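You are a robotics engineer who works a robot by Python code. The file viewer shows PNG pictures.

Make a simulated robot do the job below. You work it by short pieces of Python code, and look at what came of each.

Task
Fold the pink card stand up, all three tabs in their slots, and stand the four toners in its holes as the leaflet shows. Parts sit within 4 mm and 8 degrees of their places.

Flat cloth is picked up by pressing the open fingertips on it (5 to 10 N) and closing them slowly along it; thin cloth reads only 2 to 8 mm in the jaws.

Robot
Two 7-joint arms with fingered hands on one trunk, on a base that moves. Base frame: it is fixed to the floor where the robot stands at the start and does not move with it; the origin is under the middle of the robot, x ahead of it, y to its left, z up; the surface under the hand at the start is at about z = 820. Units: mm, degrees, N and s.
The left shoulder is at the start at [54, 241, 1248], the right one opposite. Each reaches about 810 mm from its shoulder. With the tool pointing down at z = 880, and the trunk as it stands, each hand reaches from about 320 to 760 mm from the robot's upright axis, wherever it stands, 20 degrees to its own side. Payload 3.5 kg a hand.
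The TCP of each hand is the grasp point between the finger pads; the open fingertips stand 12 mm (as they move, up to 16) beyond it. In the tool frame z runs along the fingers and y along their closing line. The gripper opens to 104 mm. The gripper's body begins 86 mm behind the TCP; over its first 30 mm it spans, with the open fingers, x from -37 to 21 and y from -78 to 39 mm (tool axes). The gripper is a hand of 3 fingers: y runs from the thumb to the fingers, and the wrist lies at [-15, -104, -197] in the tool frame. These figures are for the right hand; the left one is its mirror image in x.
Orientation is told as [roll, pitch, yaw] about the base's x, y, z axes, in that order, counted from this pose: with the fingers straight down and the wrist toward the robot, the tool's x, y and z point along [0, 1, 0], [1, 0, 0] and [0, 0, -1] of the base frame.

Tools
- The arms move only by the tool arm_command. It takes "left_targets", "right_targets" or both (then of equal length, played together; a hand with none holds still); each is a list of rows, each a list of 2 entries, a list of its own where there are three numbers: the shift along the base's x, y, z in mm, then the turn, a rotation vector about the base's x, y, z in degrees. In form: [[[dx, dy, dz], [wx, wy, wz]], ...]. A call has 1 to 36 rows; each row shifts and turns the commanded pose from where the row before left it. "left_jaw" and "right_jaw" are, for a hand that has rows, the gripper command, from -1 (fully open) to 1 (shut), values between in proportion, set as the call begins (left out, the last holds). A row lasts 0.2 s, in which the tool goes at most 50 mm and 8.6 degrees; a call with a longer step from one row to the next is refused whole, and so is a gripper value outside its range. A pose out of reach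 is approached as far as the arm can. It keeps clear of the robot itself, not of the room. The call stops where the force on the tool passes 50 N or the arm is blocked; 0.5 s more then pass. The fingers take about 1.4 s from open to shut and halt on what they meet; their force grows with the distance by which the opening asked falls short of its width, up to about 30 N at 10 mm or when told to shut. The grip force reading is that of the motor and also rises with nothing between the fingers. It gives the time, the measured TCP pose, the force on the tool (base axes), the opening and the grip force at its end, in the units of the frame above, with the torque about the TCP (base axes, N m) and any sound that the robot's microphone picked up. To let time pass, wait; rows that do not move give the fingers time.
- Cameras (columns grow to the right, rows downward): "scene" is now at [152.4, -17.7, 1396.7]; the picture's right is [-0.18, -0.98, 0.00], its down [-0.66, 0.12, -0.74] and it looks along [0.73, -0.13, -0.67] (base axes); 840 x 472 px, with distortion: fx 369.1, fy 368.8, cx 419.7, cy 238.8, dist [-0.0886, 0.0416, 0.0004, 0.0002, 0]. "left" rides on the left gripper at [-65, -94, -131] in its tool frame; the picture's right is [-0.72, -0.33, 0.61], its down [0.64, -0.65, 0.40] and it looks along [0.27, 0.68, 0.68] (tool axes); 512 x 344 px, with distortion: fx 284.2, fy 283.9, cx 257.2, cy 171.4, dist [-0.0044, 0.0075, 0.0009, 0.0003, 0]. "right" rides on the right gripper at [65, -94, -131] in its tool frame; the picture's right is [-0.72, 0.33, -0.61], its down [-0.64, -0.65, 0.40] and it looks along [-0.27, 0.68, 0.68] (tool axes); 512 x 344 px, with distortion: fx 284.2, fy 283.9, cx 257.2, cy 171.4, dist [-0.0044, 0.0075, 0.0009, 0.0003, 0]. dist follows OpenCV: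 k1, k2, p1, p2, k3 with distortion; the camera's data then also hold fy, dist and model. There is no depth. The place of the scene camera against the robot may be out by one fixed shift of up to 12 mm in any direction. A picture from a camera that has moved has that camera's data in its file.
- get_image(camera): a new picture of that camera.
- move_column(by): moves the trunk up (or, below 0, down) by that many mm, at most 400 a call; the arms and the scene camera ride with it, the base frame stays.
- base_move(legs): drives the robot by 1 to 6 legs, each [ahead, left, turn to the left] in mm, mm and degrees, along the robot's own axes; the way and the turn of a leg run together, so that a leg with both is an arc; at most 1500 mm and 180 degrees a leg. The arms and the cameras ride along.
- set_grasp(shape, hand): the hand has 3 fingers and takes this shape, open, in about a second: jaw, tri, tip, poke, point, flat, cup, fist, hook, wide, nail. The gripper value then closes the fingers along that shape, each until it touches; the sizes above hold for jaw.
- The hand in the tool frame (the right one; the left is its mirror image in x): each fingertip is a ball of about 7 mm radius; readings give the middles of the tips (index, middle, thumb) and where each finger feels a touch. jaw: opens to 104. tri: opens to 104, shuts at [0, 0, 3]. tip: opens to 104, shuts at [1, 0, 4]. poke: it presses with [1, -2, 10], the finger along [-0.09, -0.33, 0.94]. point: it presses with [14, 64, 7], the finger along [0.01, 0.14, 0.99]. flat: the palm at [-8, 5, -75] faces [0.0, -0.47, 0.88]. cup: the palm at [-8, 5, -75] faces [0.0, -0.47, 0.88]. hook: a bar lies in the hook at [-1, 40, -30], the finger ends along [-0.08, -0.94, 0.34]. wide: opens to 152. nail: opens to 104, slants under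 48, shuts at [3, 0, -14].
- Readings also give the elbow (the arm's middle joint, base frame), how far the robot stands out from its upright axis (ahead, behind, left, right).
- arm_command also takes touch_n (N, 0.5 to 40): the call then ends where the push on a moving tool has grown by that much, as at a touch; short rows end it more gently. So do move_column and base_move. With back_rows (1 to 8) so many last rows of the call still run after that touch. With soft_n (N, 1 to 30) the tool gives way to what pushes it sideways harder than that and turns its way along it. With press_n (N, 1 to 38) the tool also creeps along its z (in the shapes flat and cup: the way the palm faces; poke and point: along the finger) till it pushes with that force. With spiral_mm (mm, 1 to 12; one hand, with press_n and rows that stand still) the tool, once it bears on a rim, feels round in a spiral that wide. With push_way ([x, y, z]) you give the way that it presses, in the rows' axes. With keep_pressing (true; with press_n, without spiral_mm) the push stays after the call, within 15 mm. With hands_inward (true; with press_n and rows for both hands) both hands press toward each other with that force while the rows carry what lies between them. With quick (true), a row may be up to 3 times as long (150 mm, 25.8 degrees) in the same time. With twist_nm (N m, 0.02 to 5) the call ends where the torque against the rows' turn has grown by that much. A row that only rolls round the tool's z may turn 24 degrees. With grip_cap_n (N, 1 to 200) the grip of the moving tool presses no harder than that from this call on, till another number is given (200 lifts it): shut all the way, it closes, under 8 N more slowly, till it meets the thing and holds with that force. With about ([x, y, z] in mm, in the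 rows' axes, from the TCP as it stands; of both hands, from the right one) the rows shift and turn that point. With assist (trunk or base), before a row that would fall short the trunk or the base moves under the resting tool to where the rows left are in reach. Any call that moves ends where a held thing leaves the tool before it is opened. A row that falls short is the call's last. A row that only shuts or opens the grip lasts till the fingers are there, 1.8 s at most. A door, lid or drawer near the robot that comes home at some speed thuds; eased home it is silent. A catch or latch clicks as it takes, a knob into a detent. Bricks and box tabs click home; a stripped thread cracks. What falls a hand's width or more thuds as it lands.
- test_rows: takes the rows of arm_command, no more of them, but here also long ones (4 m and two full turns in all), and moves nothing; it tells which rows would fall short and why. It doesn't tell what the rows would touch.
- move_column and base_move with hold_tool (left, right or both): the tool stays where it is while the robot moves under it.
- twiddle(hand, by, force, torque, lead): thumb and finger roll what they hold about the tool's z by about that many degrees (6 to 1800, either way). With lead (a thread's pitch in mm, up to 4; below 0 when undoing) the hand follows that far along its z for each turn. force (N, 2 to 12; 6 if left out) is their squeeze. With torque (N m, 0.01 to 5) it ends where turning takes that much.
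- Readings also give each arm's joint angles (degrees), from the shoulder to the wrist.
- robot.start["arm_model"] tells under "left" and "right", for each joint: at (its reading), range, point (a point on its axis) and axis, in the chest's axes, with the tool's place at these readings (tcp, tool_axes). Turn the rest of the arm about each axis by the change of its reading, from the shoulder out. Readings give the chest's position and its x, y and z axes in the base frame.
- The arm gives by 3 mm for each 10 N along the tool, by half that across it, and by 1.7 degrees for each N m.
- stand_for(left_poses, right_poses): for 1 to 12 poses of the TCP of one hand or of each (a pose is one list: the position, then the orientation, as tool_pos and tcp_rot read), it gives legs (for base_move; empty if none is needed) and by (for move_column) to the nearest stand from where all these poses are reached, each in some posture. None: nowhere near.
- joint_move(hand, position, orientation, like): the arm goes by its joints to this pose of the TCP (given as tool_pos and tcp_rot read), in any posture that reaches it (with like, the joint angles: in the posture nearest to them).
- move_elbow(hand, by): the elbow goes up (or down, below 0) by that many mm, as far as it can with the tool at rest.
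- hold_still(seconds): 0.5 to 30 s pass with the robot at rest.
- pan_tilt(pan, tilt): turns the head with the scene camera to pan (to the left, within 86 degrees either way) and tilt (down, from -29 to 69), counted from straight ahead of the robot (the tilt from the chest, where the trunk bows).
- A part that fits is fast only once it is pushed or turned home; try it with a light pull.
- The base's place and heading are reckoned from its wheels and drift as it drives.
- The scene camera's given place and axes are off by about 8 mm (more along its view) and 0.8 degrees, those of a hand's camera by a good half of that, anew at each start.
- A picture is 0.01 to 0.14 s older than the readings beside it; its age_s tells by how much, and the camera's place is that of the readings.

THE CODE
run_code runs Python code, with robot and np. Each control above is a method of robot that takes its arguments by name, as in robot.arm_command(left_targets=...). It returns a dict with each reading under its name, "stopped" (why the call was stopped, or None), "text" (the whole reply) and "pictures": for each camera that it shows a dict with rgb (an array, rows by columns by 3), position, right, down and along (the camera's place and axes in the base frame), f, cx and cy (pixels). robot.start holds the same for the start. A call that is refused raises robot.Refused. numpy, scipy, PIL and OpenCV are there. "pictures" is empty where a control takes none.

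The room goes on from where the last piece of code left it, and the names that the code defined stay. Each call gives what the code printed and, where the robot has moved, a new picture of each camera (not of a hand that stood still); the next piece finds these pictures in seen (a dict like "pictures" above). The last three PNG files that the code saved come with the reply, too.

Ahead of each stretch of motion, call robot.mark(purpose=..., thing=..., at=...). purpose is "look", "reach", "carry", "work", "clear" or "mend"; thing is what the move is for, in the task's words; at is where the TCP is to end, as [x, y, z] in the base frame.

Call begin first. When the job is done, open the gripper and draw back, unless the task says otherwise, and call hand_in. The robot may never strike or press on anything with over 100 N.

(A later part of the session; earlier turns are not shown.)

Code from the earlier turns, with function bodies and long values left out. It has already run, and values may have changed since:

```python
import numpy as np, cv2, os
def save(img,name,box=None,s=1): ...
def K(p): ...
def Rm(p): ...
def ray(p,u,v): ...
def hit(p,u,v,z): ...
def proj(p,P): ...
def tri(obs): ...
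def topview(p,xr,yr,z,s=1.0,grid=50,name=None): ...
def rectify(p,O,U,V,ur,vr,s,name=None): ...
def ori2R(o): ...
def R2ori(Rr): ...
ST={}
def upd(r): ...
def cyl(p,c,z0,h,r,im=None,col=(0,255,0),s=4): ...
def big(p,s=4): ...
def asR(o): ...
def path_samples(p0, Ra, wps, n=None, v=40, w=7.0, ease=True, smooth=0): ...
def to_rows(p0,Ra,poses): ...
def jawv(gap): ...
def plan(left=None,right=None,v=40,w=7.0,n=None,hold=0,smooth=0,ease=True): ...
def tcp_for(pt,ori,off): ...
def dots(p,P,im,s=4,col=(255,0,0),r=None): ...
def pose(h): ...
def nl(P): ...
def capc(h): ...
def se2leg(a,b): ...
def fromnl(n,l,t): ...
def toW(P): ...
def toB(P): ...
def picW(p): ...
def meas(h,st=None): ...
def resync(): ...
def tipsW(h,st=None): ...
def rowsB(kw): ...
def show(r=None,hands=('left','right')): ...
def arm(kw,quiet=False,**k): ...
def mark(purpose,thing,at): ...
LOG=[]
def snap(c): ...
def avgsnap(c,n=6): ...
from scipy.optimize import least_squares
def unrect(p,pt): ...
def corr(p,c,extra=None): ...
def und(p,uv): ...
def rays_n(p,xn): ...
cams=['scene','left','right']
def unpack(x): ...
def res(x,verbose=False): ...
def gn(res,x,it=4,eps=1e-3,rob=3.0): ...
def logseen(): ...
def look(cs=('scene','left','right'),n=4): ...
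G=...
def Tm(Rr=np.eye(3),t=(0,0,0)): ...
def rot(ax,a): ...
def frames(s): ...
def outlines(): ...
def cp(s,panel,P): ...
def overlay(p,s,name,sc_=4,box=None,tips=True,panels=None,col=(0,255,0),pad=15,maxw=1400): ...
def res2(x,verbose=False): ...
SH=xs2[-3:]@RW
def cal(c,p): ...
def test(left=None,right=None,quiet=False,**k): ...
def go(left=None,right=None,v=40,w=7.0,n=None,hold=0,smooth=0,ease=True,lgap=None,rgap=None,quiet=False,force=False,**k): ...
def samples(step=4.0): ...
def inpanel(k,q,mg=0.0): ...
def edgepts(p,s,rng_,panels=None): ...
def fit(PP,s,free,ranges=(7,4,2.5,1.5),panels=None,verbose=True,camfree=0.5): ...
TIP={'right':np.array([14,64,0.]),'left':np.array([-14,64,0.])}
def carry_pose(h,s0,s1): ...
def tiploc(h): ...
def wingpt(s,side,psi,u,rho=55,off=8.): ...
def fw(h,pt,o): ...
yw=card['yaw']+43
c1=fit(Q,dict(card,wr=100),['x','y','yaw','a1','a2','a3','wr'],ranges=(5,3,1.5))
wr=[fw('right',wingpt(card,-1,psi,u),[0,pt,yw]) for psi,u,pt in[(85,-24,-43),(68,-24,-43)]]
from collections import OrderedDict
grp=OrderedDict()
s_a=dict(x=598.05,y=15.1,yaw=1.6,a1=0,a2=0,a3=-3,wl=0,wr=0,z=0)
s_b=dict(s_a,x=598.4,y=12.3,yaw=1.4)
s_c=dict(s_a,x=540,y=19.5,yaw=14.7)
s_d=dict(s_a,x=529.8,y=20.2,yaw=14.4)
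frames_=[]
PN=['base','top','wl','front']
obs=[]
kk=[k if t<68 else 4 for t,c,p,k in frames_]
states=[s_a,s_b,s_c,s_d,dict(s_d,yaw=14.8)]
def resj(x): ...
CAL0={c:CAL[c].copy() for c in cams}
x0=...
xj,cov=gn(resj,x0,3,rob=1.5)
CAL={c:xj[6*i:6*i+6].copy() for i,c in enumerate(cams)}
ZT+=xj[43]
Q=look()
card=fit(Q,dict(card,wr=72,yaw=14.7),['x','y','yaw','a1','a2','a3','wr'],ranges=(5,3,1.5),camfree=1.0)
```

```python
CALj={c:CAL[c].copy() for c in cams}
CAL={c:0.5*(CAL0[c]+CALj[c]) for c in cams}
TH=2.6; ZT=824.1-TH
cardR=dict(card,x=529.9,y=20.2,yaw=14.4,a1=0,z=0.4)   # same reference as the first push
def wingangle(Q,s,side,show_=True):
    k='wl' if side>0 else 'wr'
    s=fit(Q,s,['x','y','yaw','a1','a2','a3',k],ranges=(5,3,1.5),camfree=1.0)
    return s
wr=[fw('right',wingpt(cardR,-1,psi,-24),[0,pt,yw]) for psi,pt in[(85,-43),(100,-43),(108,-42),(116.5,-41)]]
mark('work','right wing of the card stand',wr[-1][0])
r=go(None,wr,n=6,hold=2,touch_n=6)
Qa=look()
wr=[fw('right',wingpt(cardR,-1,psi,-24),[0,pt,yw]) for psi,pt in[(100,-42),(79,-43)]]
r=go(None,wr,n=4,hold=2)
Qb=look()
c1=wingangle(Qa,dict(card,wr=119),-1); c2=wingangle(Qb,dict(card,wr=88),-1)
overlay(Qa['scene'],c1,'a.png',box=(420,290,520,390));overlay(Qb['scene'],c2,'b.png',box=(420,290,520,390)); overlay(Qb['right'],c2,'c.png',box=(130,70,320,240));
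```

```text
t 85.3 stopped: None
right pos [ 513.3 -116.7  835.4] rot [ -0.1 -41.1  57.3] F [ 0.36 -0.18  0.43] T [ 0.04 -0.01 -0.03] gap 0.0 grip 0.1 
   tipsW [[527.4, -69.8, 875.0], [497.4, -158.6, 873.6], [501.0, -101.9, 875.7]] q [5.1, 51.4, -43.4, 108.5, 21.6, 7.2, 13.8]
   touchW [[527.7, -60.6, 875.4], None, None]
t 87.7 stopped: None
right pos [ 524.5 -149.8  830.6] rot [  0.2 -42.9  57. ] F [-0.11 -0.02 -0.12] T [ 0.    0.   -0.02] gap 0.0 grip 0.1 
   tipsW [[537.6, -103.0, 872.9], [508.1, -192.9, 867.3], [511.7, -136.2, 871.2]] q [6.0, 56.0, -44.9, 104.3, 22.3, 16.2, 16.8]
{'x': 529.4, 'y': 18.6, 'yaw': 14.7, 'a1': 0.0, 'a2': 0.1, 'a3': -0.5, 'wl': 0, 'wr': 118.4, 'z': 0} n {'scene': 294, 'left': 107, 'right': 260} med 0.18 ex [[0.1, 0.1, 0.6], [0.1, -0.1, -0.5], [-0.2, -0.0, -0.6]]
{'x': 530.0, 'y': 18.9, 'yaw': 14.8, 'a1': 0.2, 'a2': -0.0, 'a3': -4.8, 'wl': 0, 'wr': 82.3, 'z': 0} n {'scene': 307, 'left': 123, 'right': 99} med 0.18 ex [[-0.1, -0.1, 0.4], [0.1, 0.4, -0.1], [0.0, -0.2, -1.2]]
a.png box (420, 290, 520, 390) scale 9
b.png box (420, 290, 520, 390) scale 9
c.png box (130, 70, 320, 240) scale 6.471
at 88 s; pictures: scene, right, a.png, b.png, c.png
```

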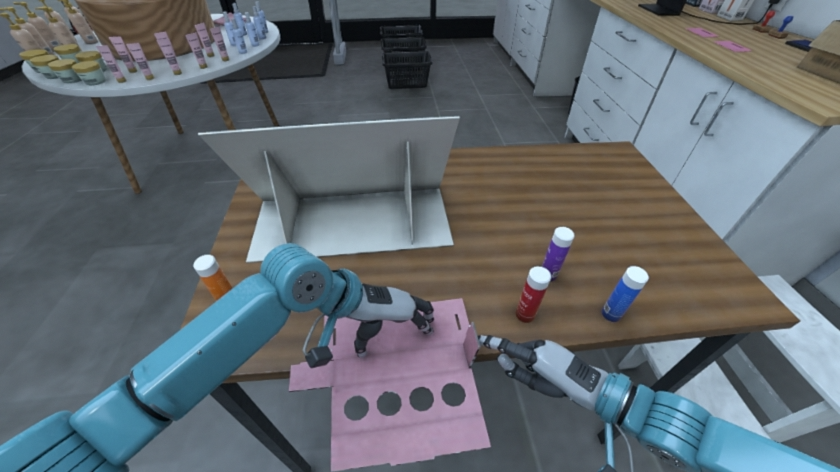

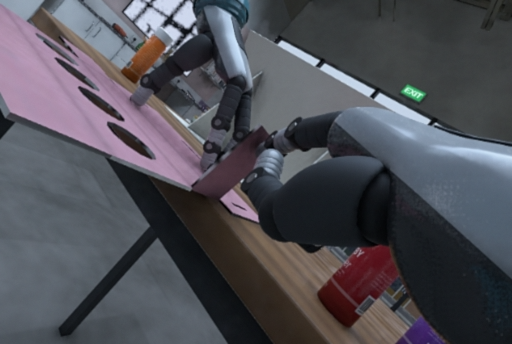

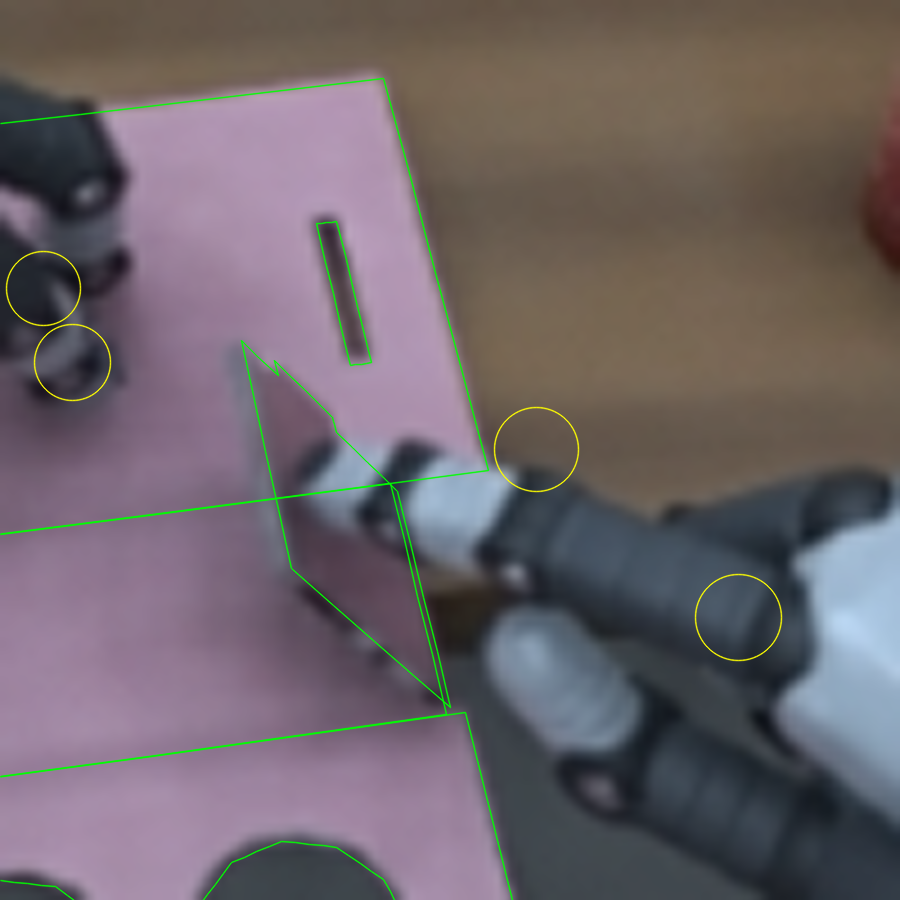

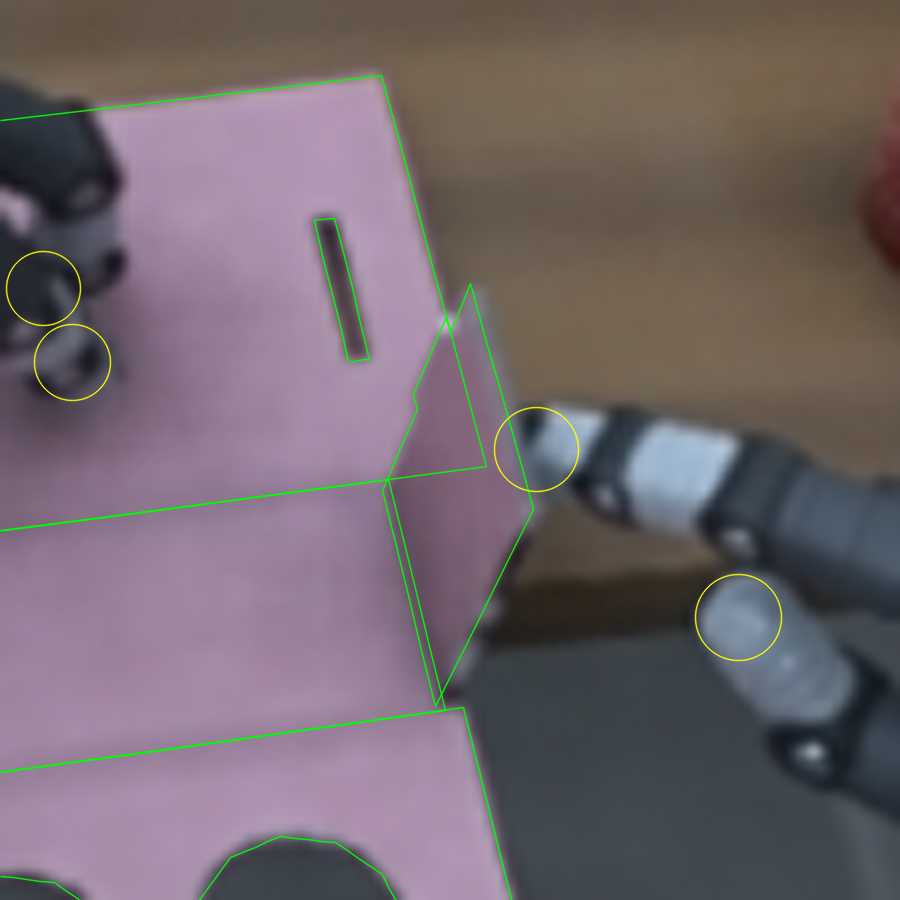

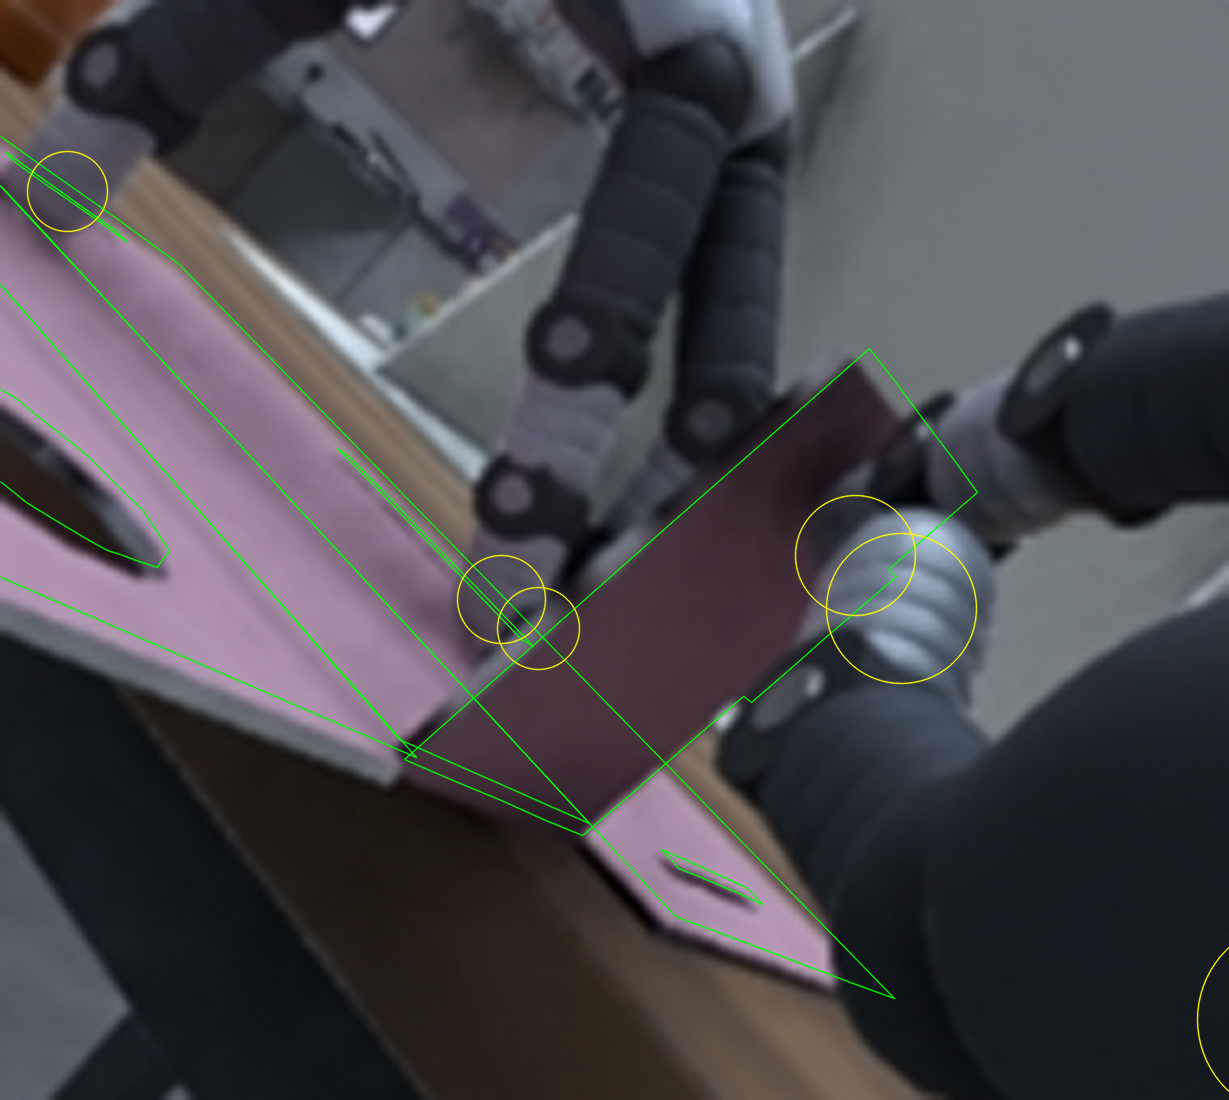

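```python
wr=[fw('right',wingpt(cardR,-1,psi,-24),[0,pt,yw]) for psi,pt in[(95,-43),(108,-42),(118,-41),(126.5,-40)]]
mark('work','right wing of the card stand',wr[-1][0])
r=go(None,wr,n=6,hold=2,touch_n=6)
Qa=look(); c1=wingangle(Qa,dict(card,wr=128),-1); overlay(Qa['scene'],c1,'a.png',box=(420,290,520,390))
wr=[fw('right',wingpt(cardR,-1,110,-24),[0,-41,yw]),fw('right',cp(cardR,'wall',[-22,-128,66]),[0,-38,yw])]
r=go(None,wr,n=5,hold=2)
Qb=look()
c2=wingangle(Qb,dict(card,wr=88),-1)
overlay(Qb['scene'],c2,'b.png',box=(420,290,520,390)); overlay(Qb['right'],c2,'c.png',box=(100,70,320,260));
```

```text
t 90.8 stopped: None
right pos [ 511.  -111.9  830.5] rot [  0.  -40.1  57.6] F [-0.03 -0.34  0.09] T [ 0.01  0.02 -0.01] gap 0.0 grip 0.0 
   tipsW [[524.7, -63.2, 870.5], [495.8, -153.4, 869.4], [499.1, -96.6, 870.8]] q [5.9, 50.6, -44.4, 108.7, 21.3, 5.4, 13.6]
   touchW [[524.6, -54.5, 870.5], None, None]
{'x': 529.8, 'y': 19.2, 'yaw': 14.8, 'a1': 0.4, 'a2': -0.3, 'a3': -1.9, 'wl': 0, 'wr': 126.5, 'z': 0} n {'scene': 296, 'left': 97, 'right': 125} med 0.18 ex [[-0.1, -0.3, 0.3], [0.5, 0.2, -0.1], [-0.3, 0.1, -1.6]]
a.png box (420, 290, 520, 390) scale 9
t 94.6 stopped: None
right pos [ 524.3 -158.8  849.6] rot [ -0.1 -38.   57.5] F [-0.13  0.15 -0.52] T [ 0.01 -0.01  0.02] gap 0.0 grip 0.1 
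   tipsW [[538.9, -108.9, 887.8], [509.7, -199.0, 890.1], [513.2, -142.2, 889.6]] q [7.5, 61.0, -44.7, 110.7, 24.3, 8.3, 18.5]
{'x': 529.9, 'y': 19.0, 'yaw': 14.8, 'a1': 0.3, 'a2': -0.4, 'a3': -2.6, 'wl': 0, 'wr': 87.3, 'z': 0} n {'scene': 293, 'left': 103, 'right': 277} med 0.14 ex [[-0.0, -0.1, 0.5], [0.3, 0.2, -0.0], [-0.3, -0.0, -0.6]]
b.png box (420, 290, 520, 390) scale 9
c.png box (100, 70, 320, 260) scale 5.789
at 95 s; pictures: scene, right, a.png, b.png, c.png
```

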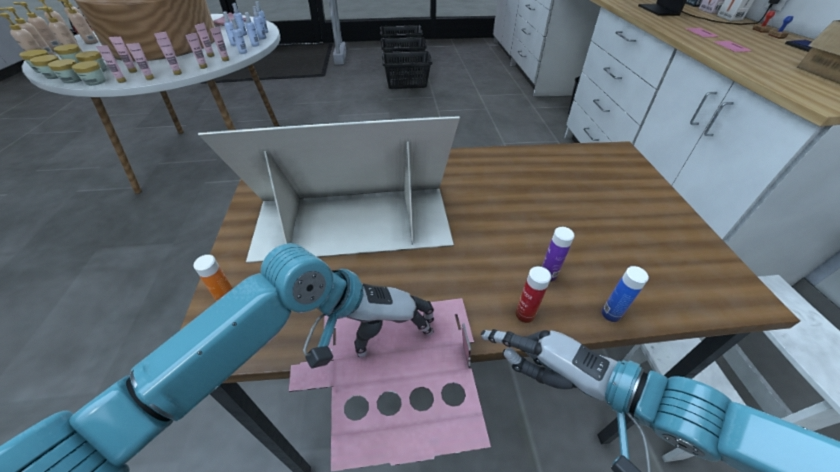

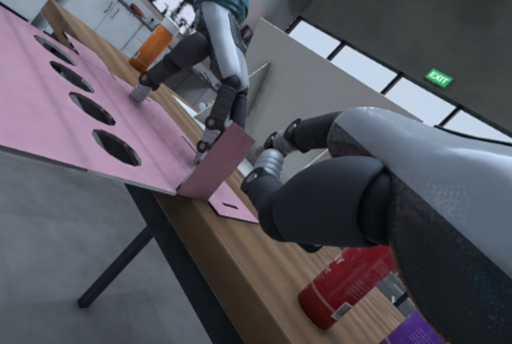

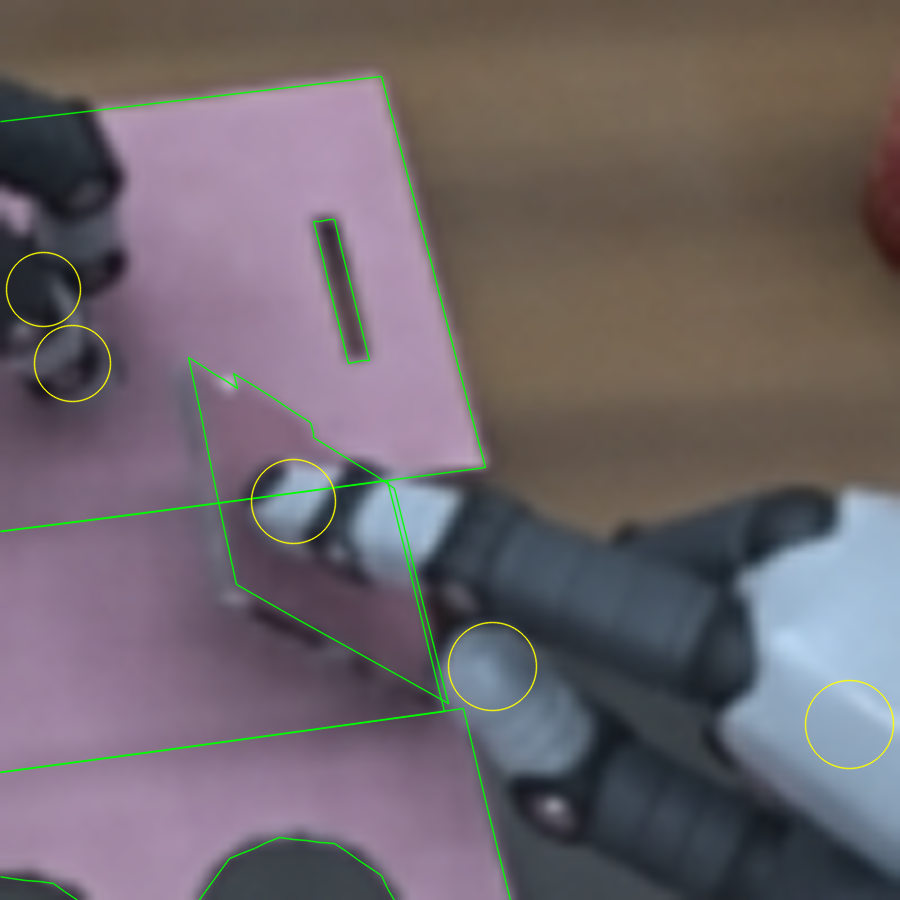

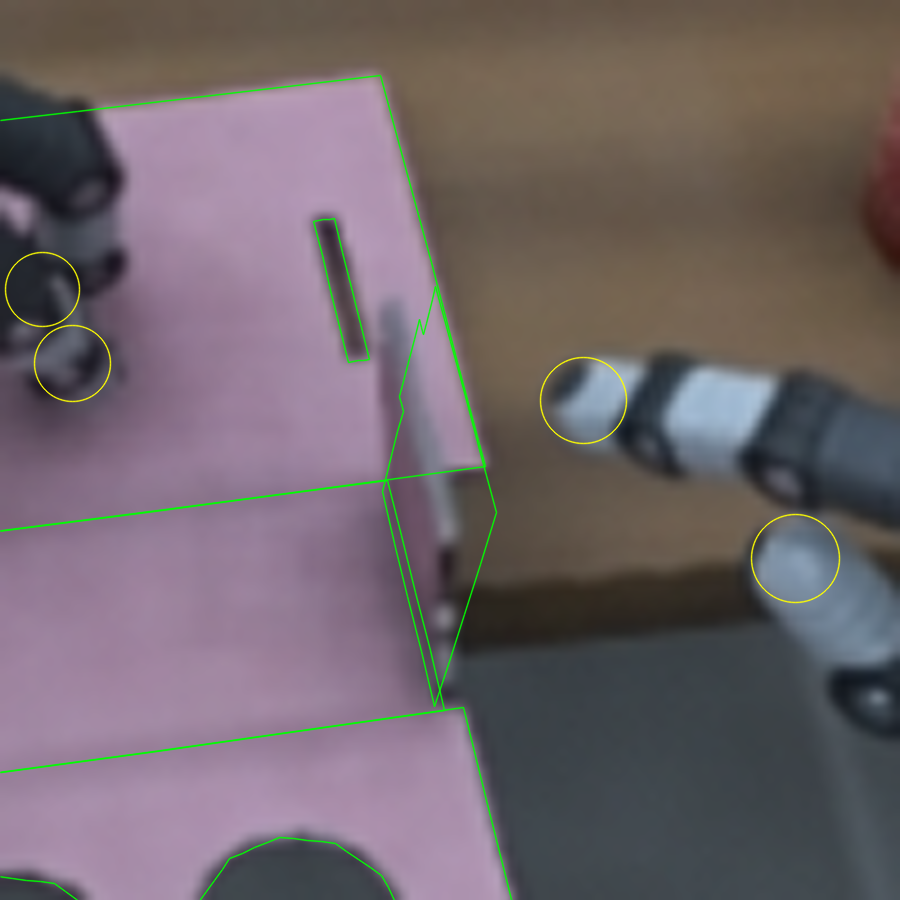

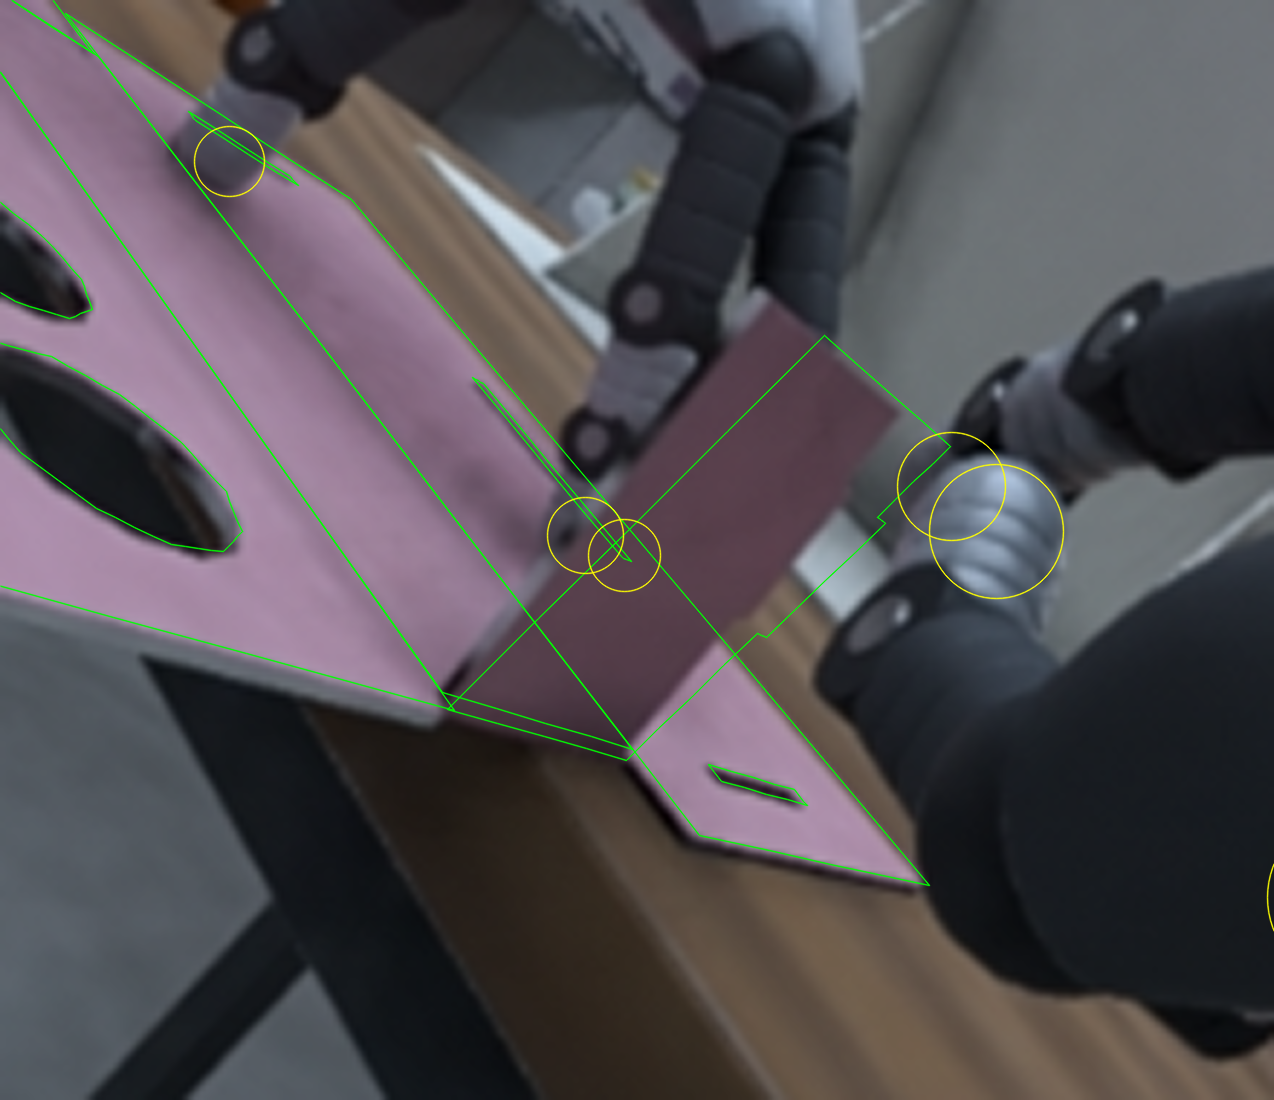

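```python
def pix(box,k,x,y): return np.array([(x+0.5)/k-0.5+box[0],(y+0.5)/k-0.5+box[1]])
def fitpts(s,free,obs,verbose=True):
    def f(x):
        s2=dict(s,**dict(zip(free,x))); return np.concatenate([proj(p,cp(s2,k,L))[0]-uv for p,k,L,uv in obs])
    so=least_squares(f,[s[k] for k in free]); s2=dict(s,**dict(zip(free,map(float,so.x))))
    if verbose: print({k:round(s2[k],1) for k in free},so.fun.round(1))
    return s2
bR=(100,70,320,260); bS=(420,290,520,390)
o1=[(Qb['right'],'wr',[-G['w1'],-68,-TH/2],pix(bR,5.789,772,297)),(Qb['right'],'wr',[-G['w0'],-68,-TH/2],pix(bR,5.789,898,410))]
o2=[(Qb['scene'],'wr',[-G['w1'],-68,0],pix(bS,9,450,530)),(Qb['scene'],'wr',[-G['w0'],-68,0],pix(bS,9,392,302))]
fitpts(c2,['wr'],o1);fitpts(c2,['wr'],o2)
card=wingangle(Qb,dict(c2,wr=95),-1)
overlay(Qb['scene'],card,'b.png',box=bS); overlay(Qb['right'],card,'c.png',box=bR); overlay(Qb['left'],card,'a.png',box=(200,0,400,150));
```

```text
{'wr': 95.9} [ 0.6 -1.5  1.5 -1. ]
{'wr': 94.9} [-0.2 -1.2 -0.2 -1. ]
{'x': 529.7, 'y': 19.3, 'yaw': 14.8, 'a1': 0.1, 'a2': -0.1, 'a3': -2.5, 'wl': 0, 'wr': 95.1, 'z': 0} n {'scene': 286, 'left': 126, 'right': 287} med 0.15 ex [[0.1, -0.4, 0.5], [0.1, 0.5, 0.4], [-0.2, -0.0, -0.6]]
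b.png box (420, 290, 520, 390) scale 9
c.png box (100, 70, 320, 260) scale 5.789
a.png box (200, 0, 400, 150) scale 7.0
at 95 s; pictures: b.png, c.png, a.png
```

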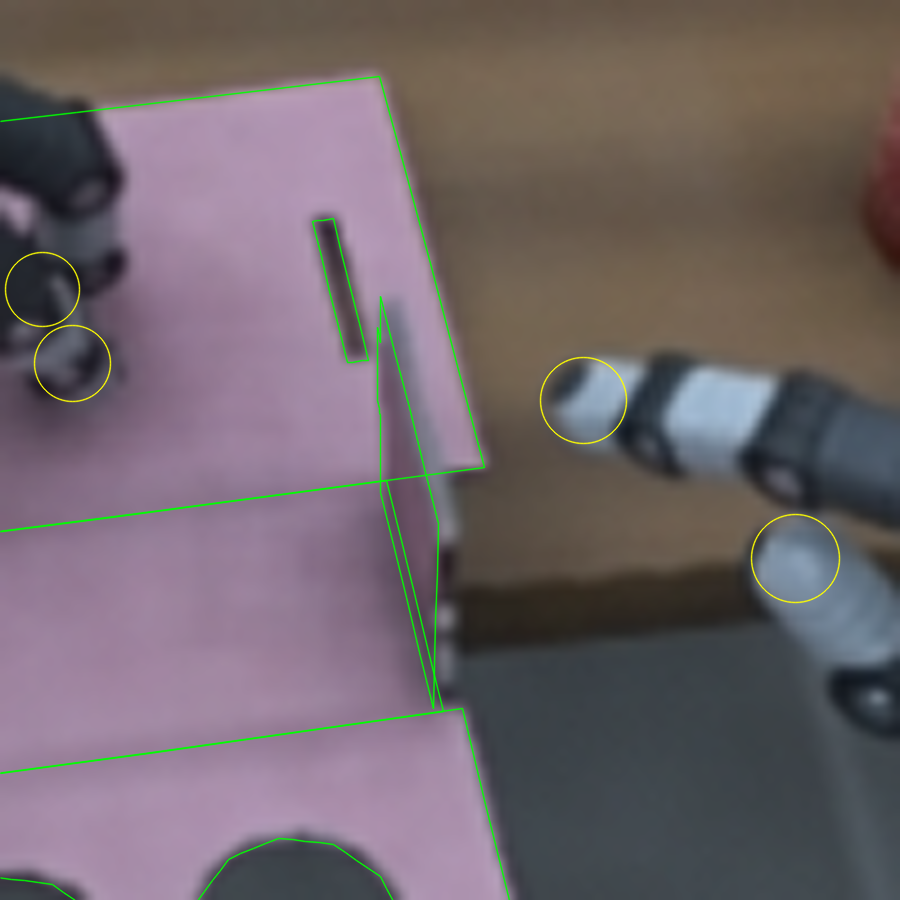

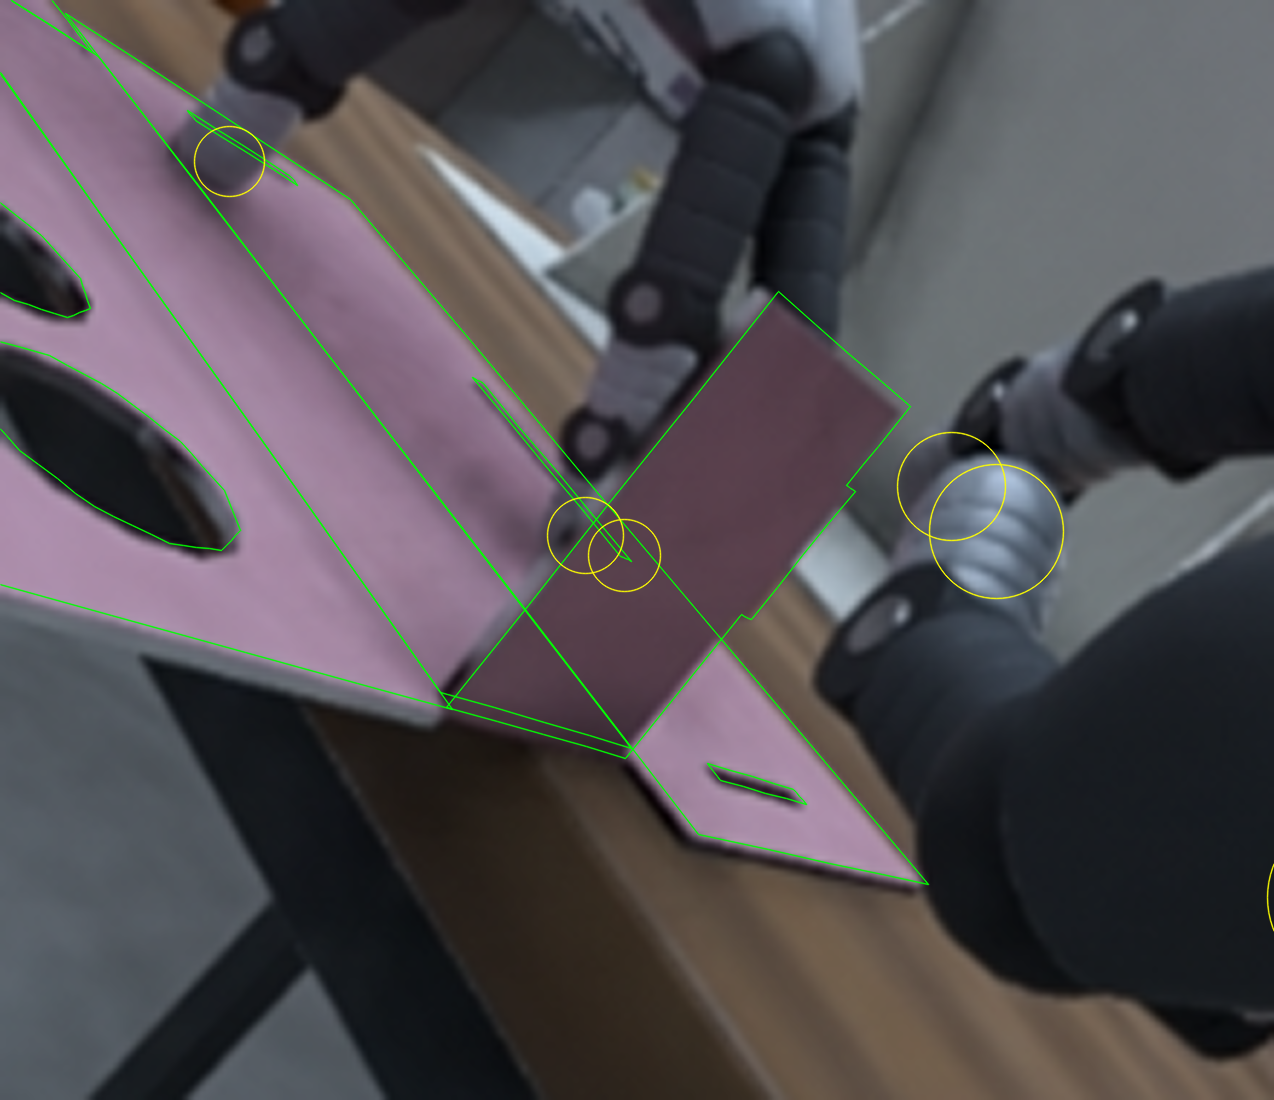

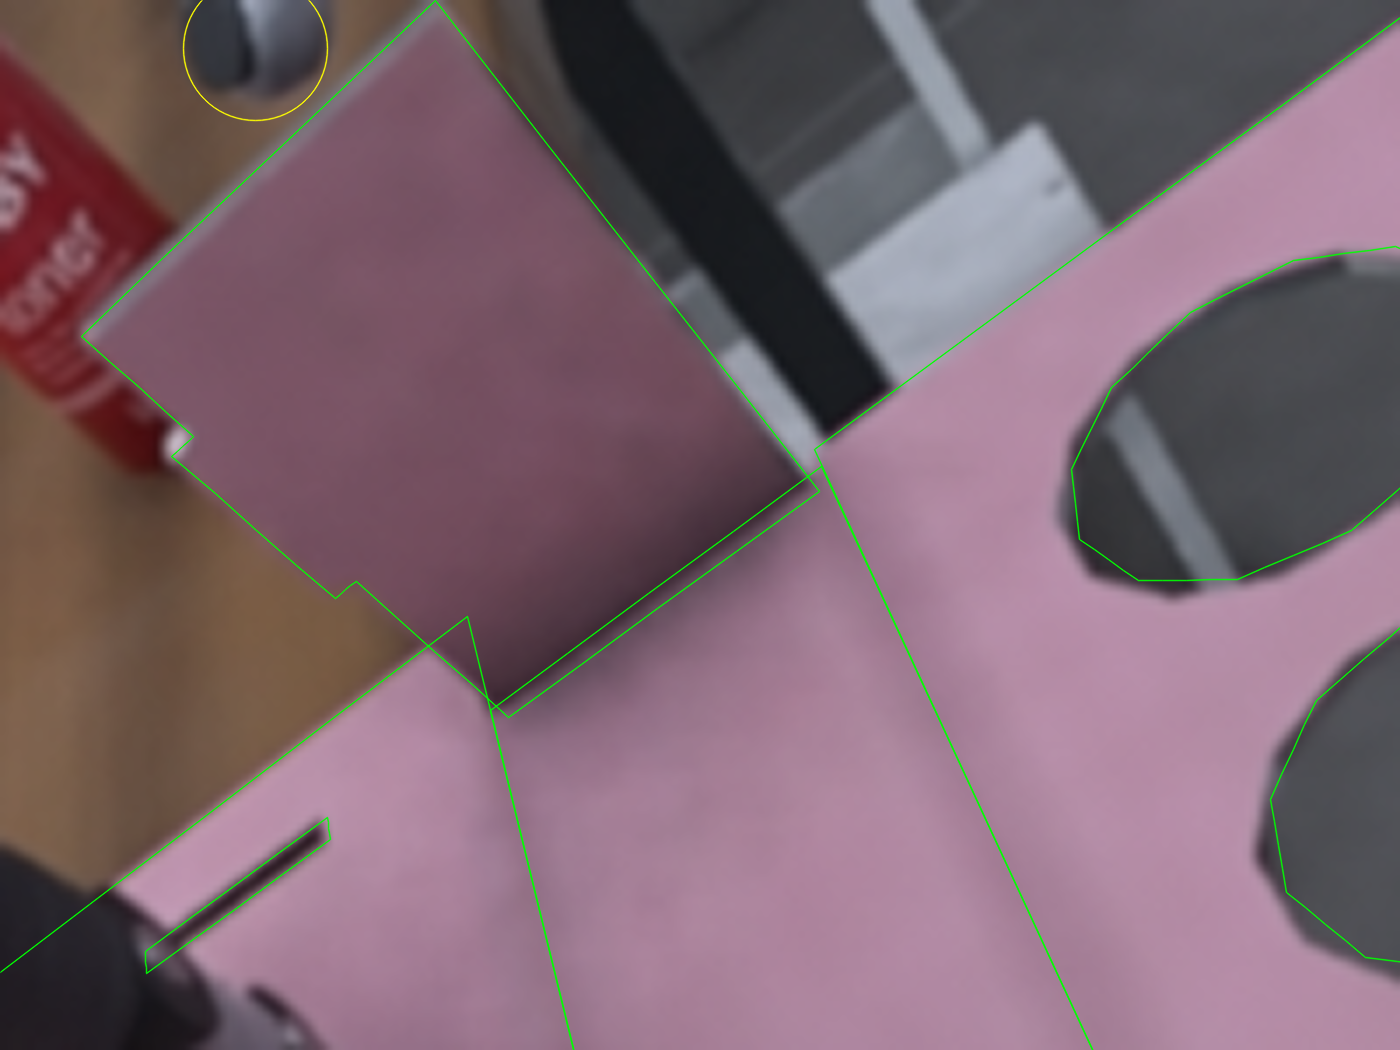

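```python
def B_(u,v,z): return cp(card,'base',[u,v,z+TH/2])   # z above the base's top face
def ori(pitch,yaw,roll=0): return [roll,pitch,card['yaw']+yaw]
def toC(P): 
    M=frames(card)['base']; return ((np.array(P,float)-M[:3,3])@M[:3,:3]-[0,0,TH/2]).round(1)
print(toC(tipsW('left')),toC(tipsW('right')),toC([622,-187,934]))
wr=[fw('right',B_(18,-120,68),ori(-24,43)),fw('right',B_(46,-92,48),ori(-10,45)),fw('right',B_(52,-81,13),ori(-5,45))]
mark('reach','base of the card stand',wr[-1][0])
r=go(None,wr,v=25,smooth=1)
Q=look(); print(toC(tipsW('right')))
```

```text
[[ 27.6 -50.8   8. ]
 [ 44.8 -47.9   6.5]
 [  5.6  59.    6.3]] [[ -23.9 -126.3   63.7]
 [ -75.1 -205.9   66. ]
 [ -57.3 -151.8   65.5]] [  36.5 -223.   109.9]
t 97.0 stopped: None
right pos [ 582.  -107.6  831.6] rot [ 0.1 -4.9 60.1] F [ 0.77 -0.25  0.  ] T [0. 0. 0.] gap 0.0 grip 0.0 
   tipsW [[600.6, -46.1, 836.4], [583.8, -123.5, 888.3], [580.3, -73.8, 860.8]] q [61.0, 49.3, -85.0, 102.8, 52.7, -33.2, 14.0]
[[  51.8  -81.3   12.3]
 [  15.7 -151.9   64.2]
 [  25.1 -102.9   36.7]]
at 98 s; pictures: scene, right
```

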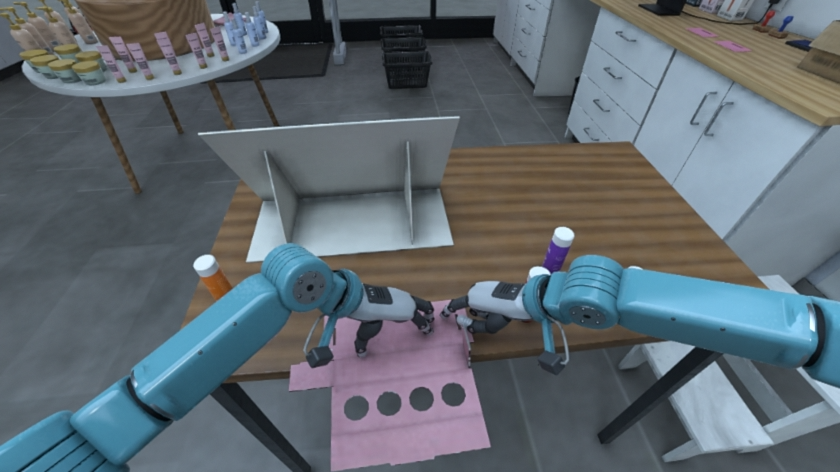

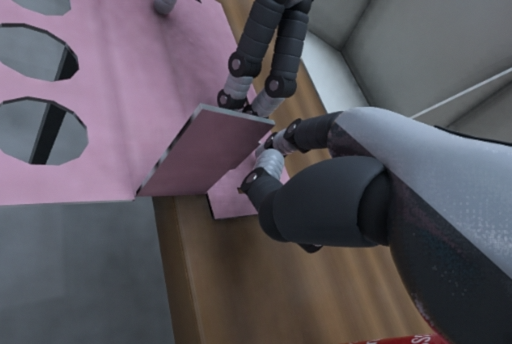

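```python
card=wingangle(Q,card,-1)
p0=pose('right')[0]
mark('work','base of the card stand',p0+[0,0,-7])
r=go(None,[(p0+[0,0,-5.5],None)],n=2,hold=5,press_n=8,push_way=[0,0,-1],keep_pressing=True); show(None,['left'])
print(toC(tipsW('right')))
Q=look(); overlay(Q['left'],card,'a.png',box=(150,0,400,220));
```

```text
{'x': 530.2, 'y': 19.5, 'yaw': 14.8, 'a1': 0.2, 'a2': 0.9, 'a3': -7.6, 'wl': 0, 'wr': 93.9, 'z': 0} n {'scene': 270, 'left': 96, 'right': 71} med 0.19 ex [[-0.3, -0.4, 0.1], [0.5, 0.4, -1.1], [-0.0, 0.0, -1.3]]
t 99.6 stopped: None
right pos [ 581.7 -107.4  819.7] rot [ 0.1 -6.2 60.1] F [-1.45 -2.25  7.4 ] T [ 0.59 -0.18  0.06] gap 0.0 grip 0.0 
   tipsW [[600.3, -46.0, 825.9], [582.9, -124.4, 876.1], [579.8, -74.1, 849.5]] q [59.3, 48.8, -84.9, 101.0, 51.8, -30.1, 13.3]
   touchW [[602.0, -45.2, 822.7], None, None]
t 99.6 stopped: None
left pos [547.   30.8 833.7] rot [  0.3  -1.4 -61.3] F [0.8  0.46 5.4 ] T [0.04 0.02 0.05] gap 93.1 grip 0.1 
   tipsW [[569.3, -23.0, 832.4], [585.1, -16.2, 830.9], [520.3, 78.3, 830.4]] q [43.4, 16.1, -51.6, 86.6, 55.0, -64.2, -27.5]
[[  51.   -81.2    1.8]
 [  14.1 -152.6   52. ]
 [  24.  -103.2   25.4]]
a.png box (150, 0, 400, 220) scale 5.0
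at 100 s; pictures: scene, right, a.png
```

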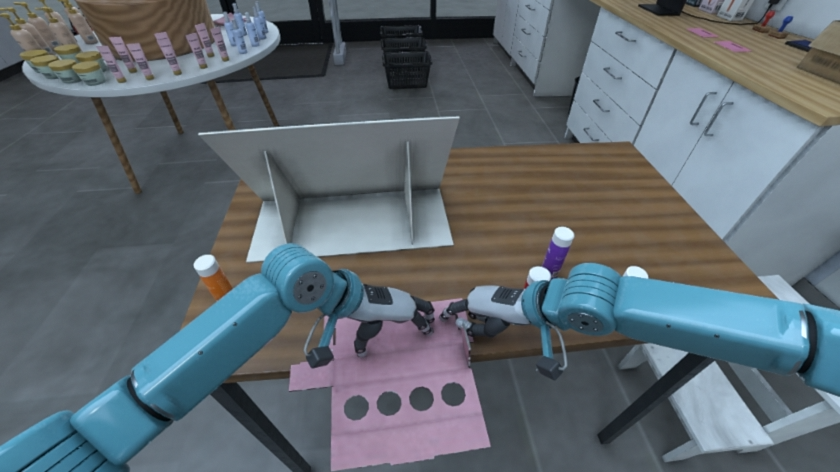

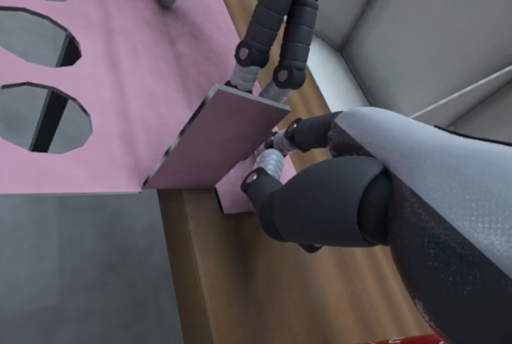

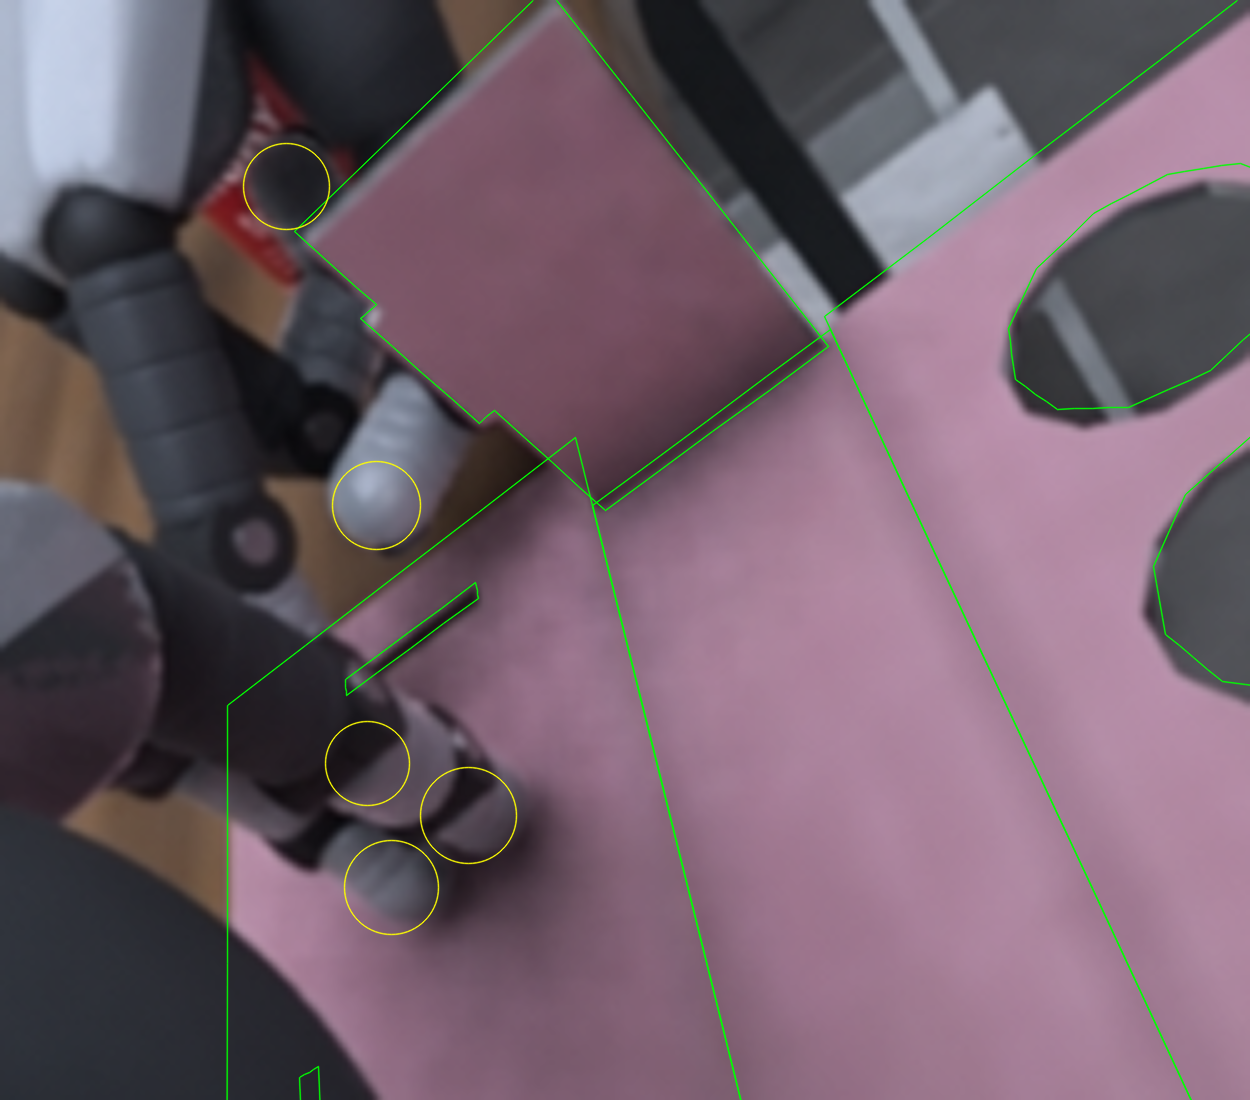

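```python
card.update(x=529.9,y=19.3,yaw=14.8,a1=0,a2=0,a3=-3,wr=95)
p0,Ra=pose('left')
TIP['left']=np.array([-14.4,64,-1.])
wl=[(p0+[-3,6,28],None),fw('left',B_(-30,130,75),ori(-20,-58)),fw('left',B_(-80,205,50),ori(-42,-45))]
mark('reach','left wing of the card stand',fw('left',B_(-31,160,-20),ori(-57,-43))[0])
r=go(wl,None,v=40,smooth=1)
upd(robot.set_grasp(shape='point',hand='left')); print(ST['left_fingertips'])
show(None,['right'])
Q=look(('scene','right'))
card=fit({'scene':Q['scene']},card,['x','y','yaw','a1','a2','a3','wr'],ranges=(5,3,1.5))
overlay(Q['scene'],card,'a.png');
```

```text
t 103.0 stopped: None
left pos [363.8 232.3 827.3] rot [ -0.1 -42.2 -30.3] F [-0.24  0.35 -0.7 ] T [-0.03  0.01 -0.04] gap 102.9 grip 0.1 
   tipsW [[399.1, 204.3, 864.1], [408.3, 218.6, 863.2], [326.6, 254.2, 786.0]] q [-30.9, 30.7, 5.5, 110.1, 124.2, -35.5, -104.0]
[[-13.7, 67.9, -1.4], [10.4, -7.7, -51.7], [-19.9, 33.1, -26.9]]
t 104.6 stopped: None
right pos [ 582.1 -105.6  820.3] rot [ 0.1 -6.  60.2] F [-0.43 -0.12  6.1 ] T [ 0.4  -0.14  0.  ] gap 95.8 grip 0.2 
   tipsW [[602.3, -44.8, 827.6], [583.4, -122.5, 876.7], [580.2, -72.3, 850.0]] q [59.3, 48.7, -84.9, 101.0, 51.7, -30.5, 13.5]
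{'x': 530.3, 'y': 19.6, 'yaw': 14.8, 'a1': 0.7, 'a2': -1.1, 'a3': -4.1, 'wl': 0, 'wr': 95.0, 'z': 0} n {'scene': 372} med 0.13 ex [[-0.0, -0.0, 0.3]]
a.png box (272, 282, 504, 472) scale 5.789
at 105 s; pictures: scene, left, a.png
```

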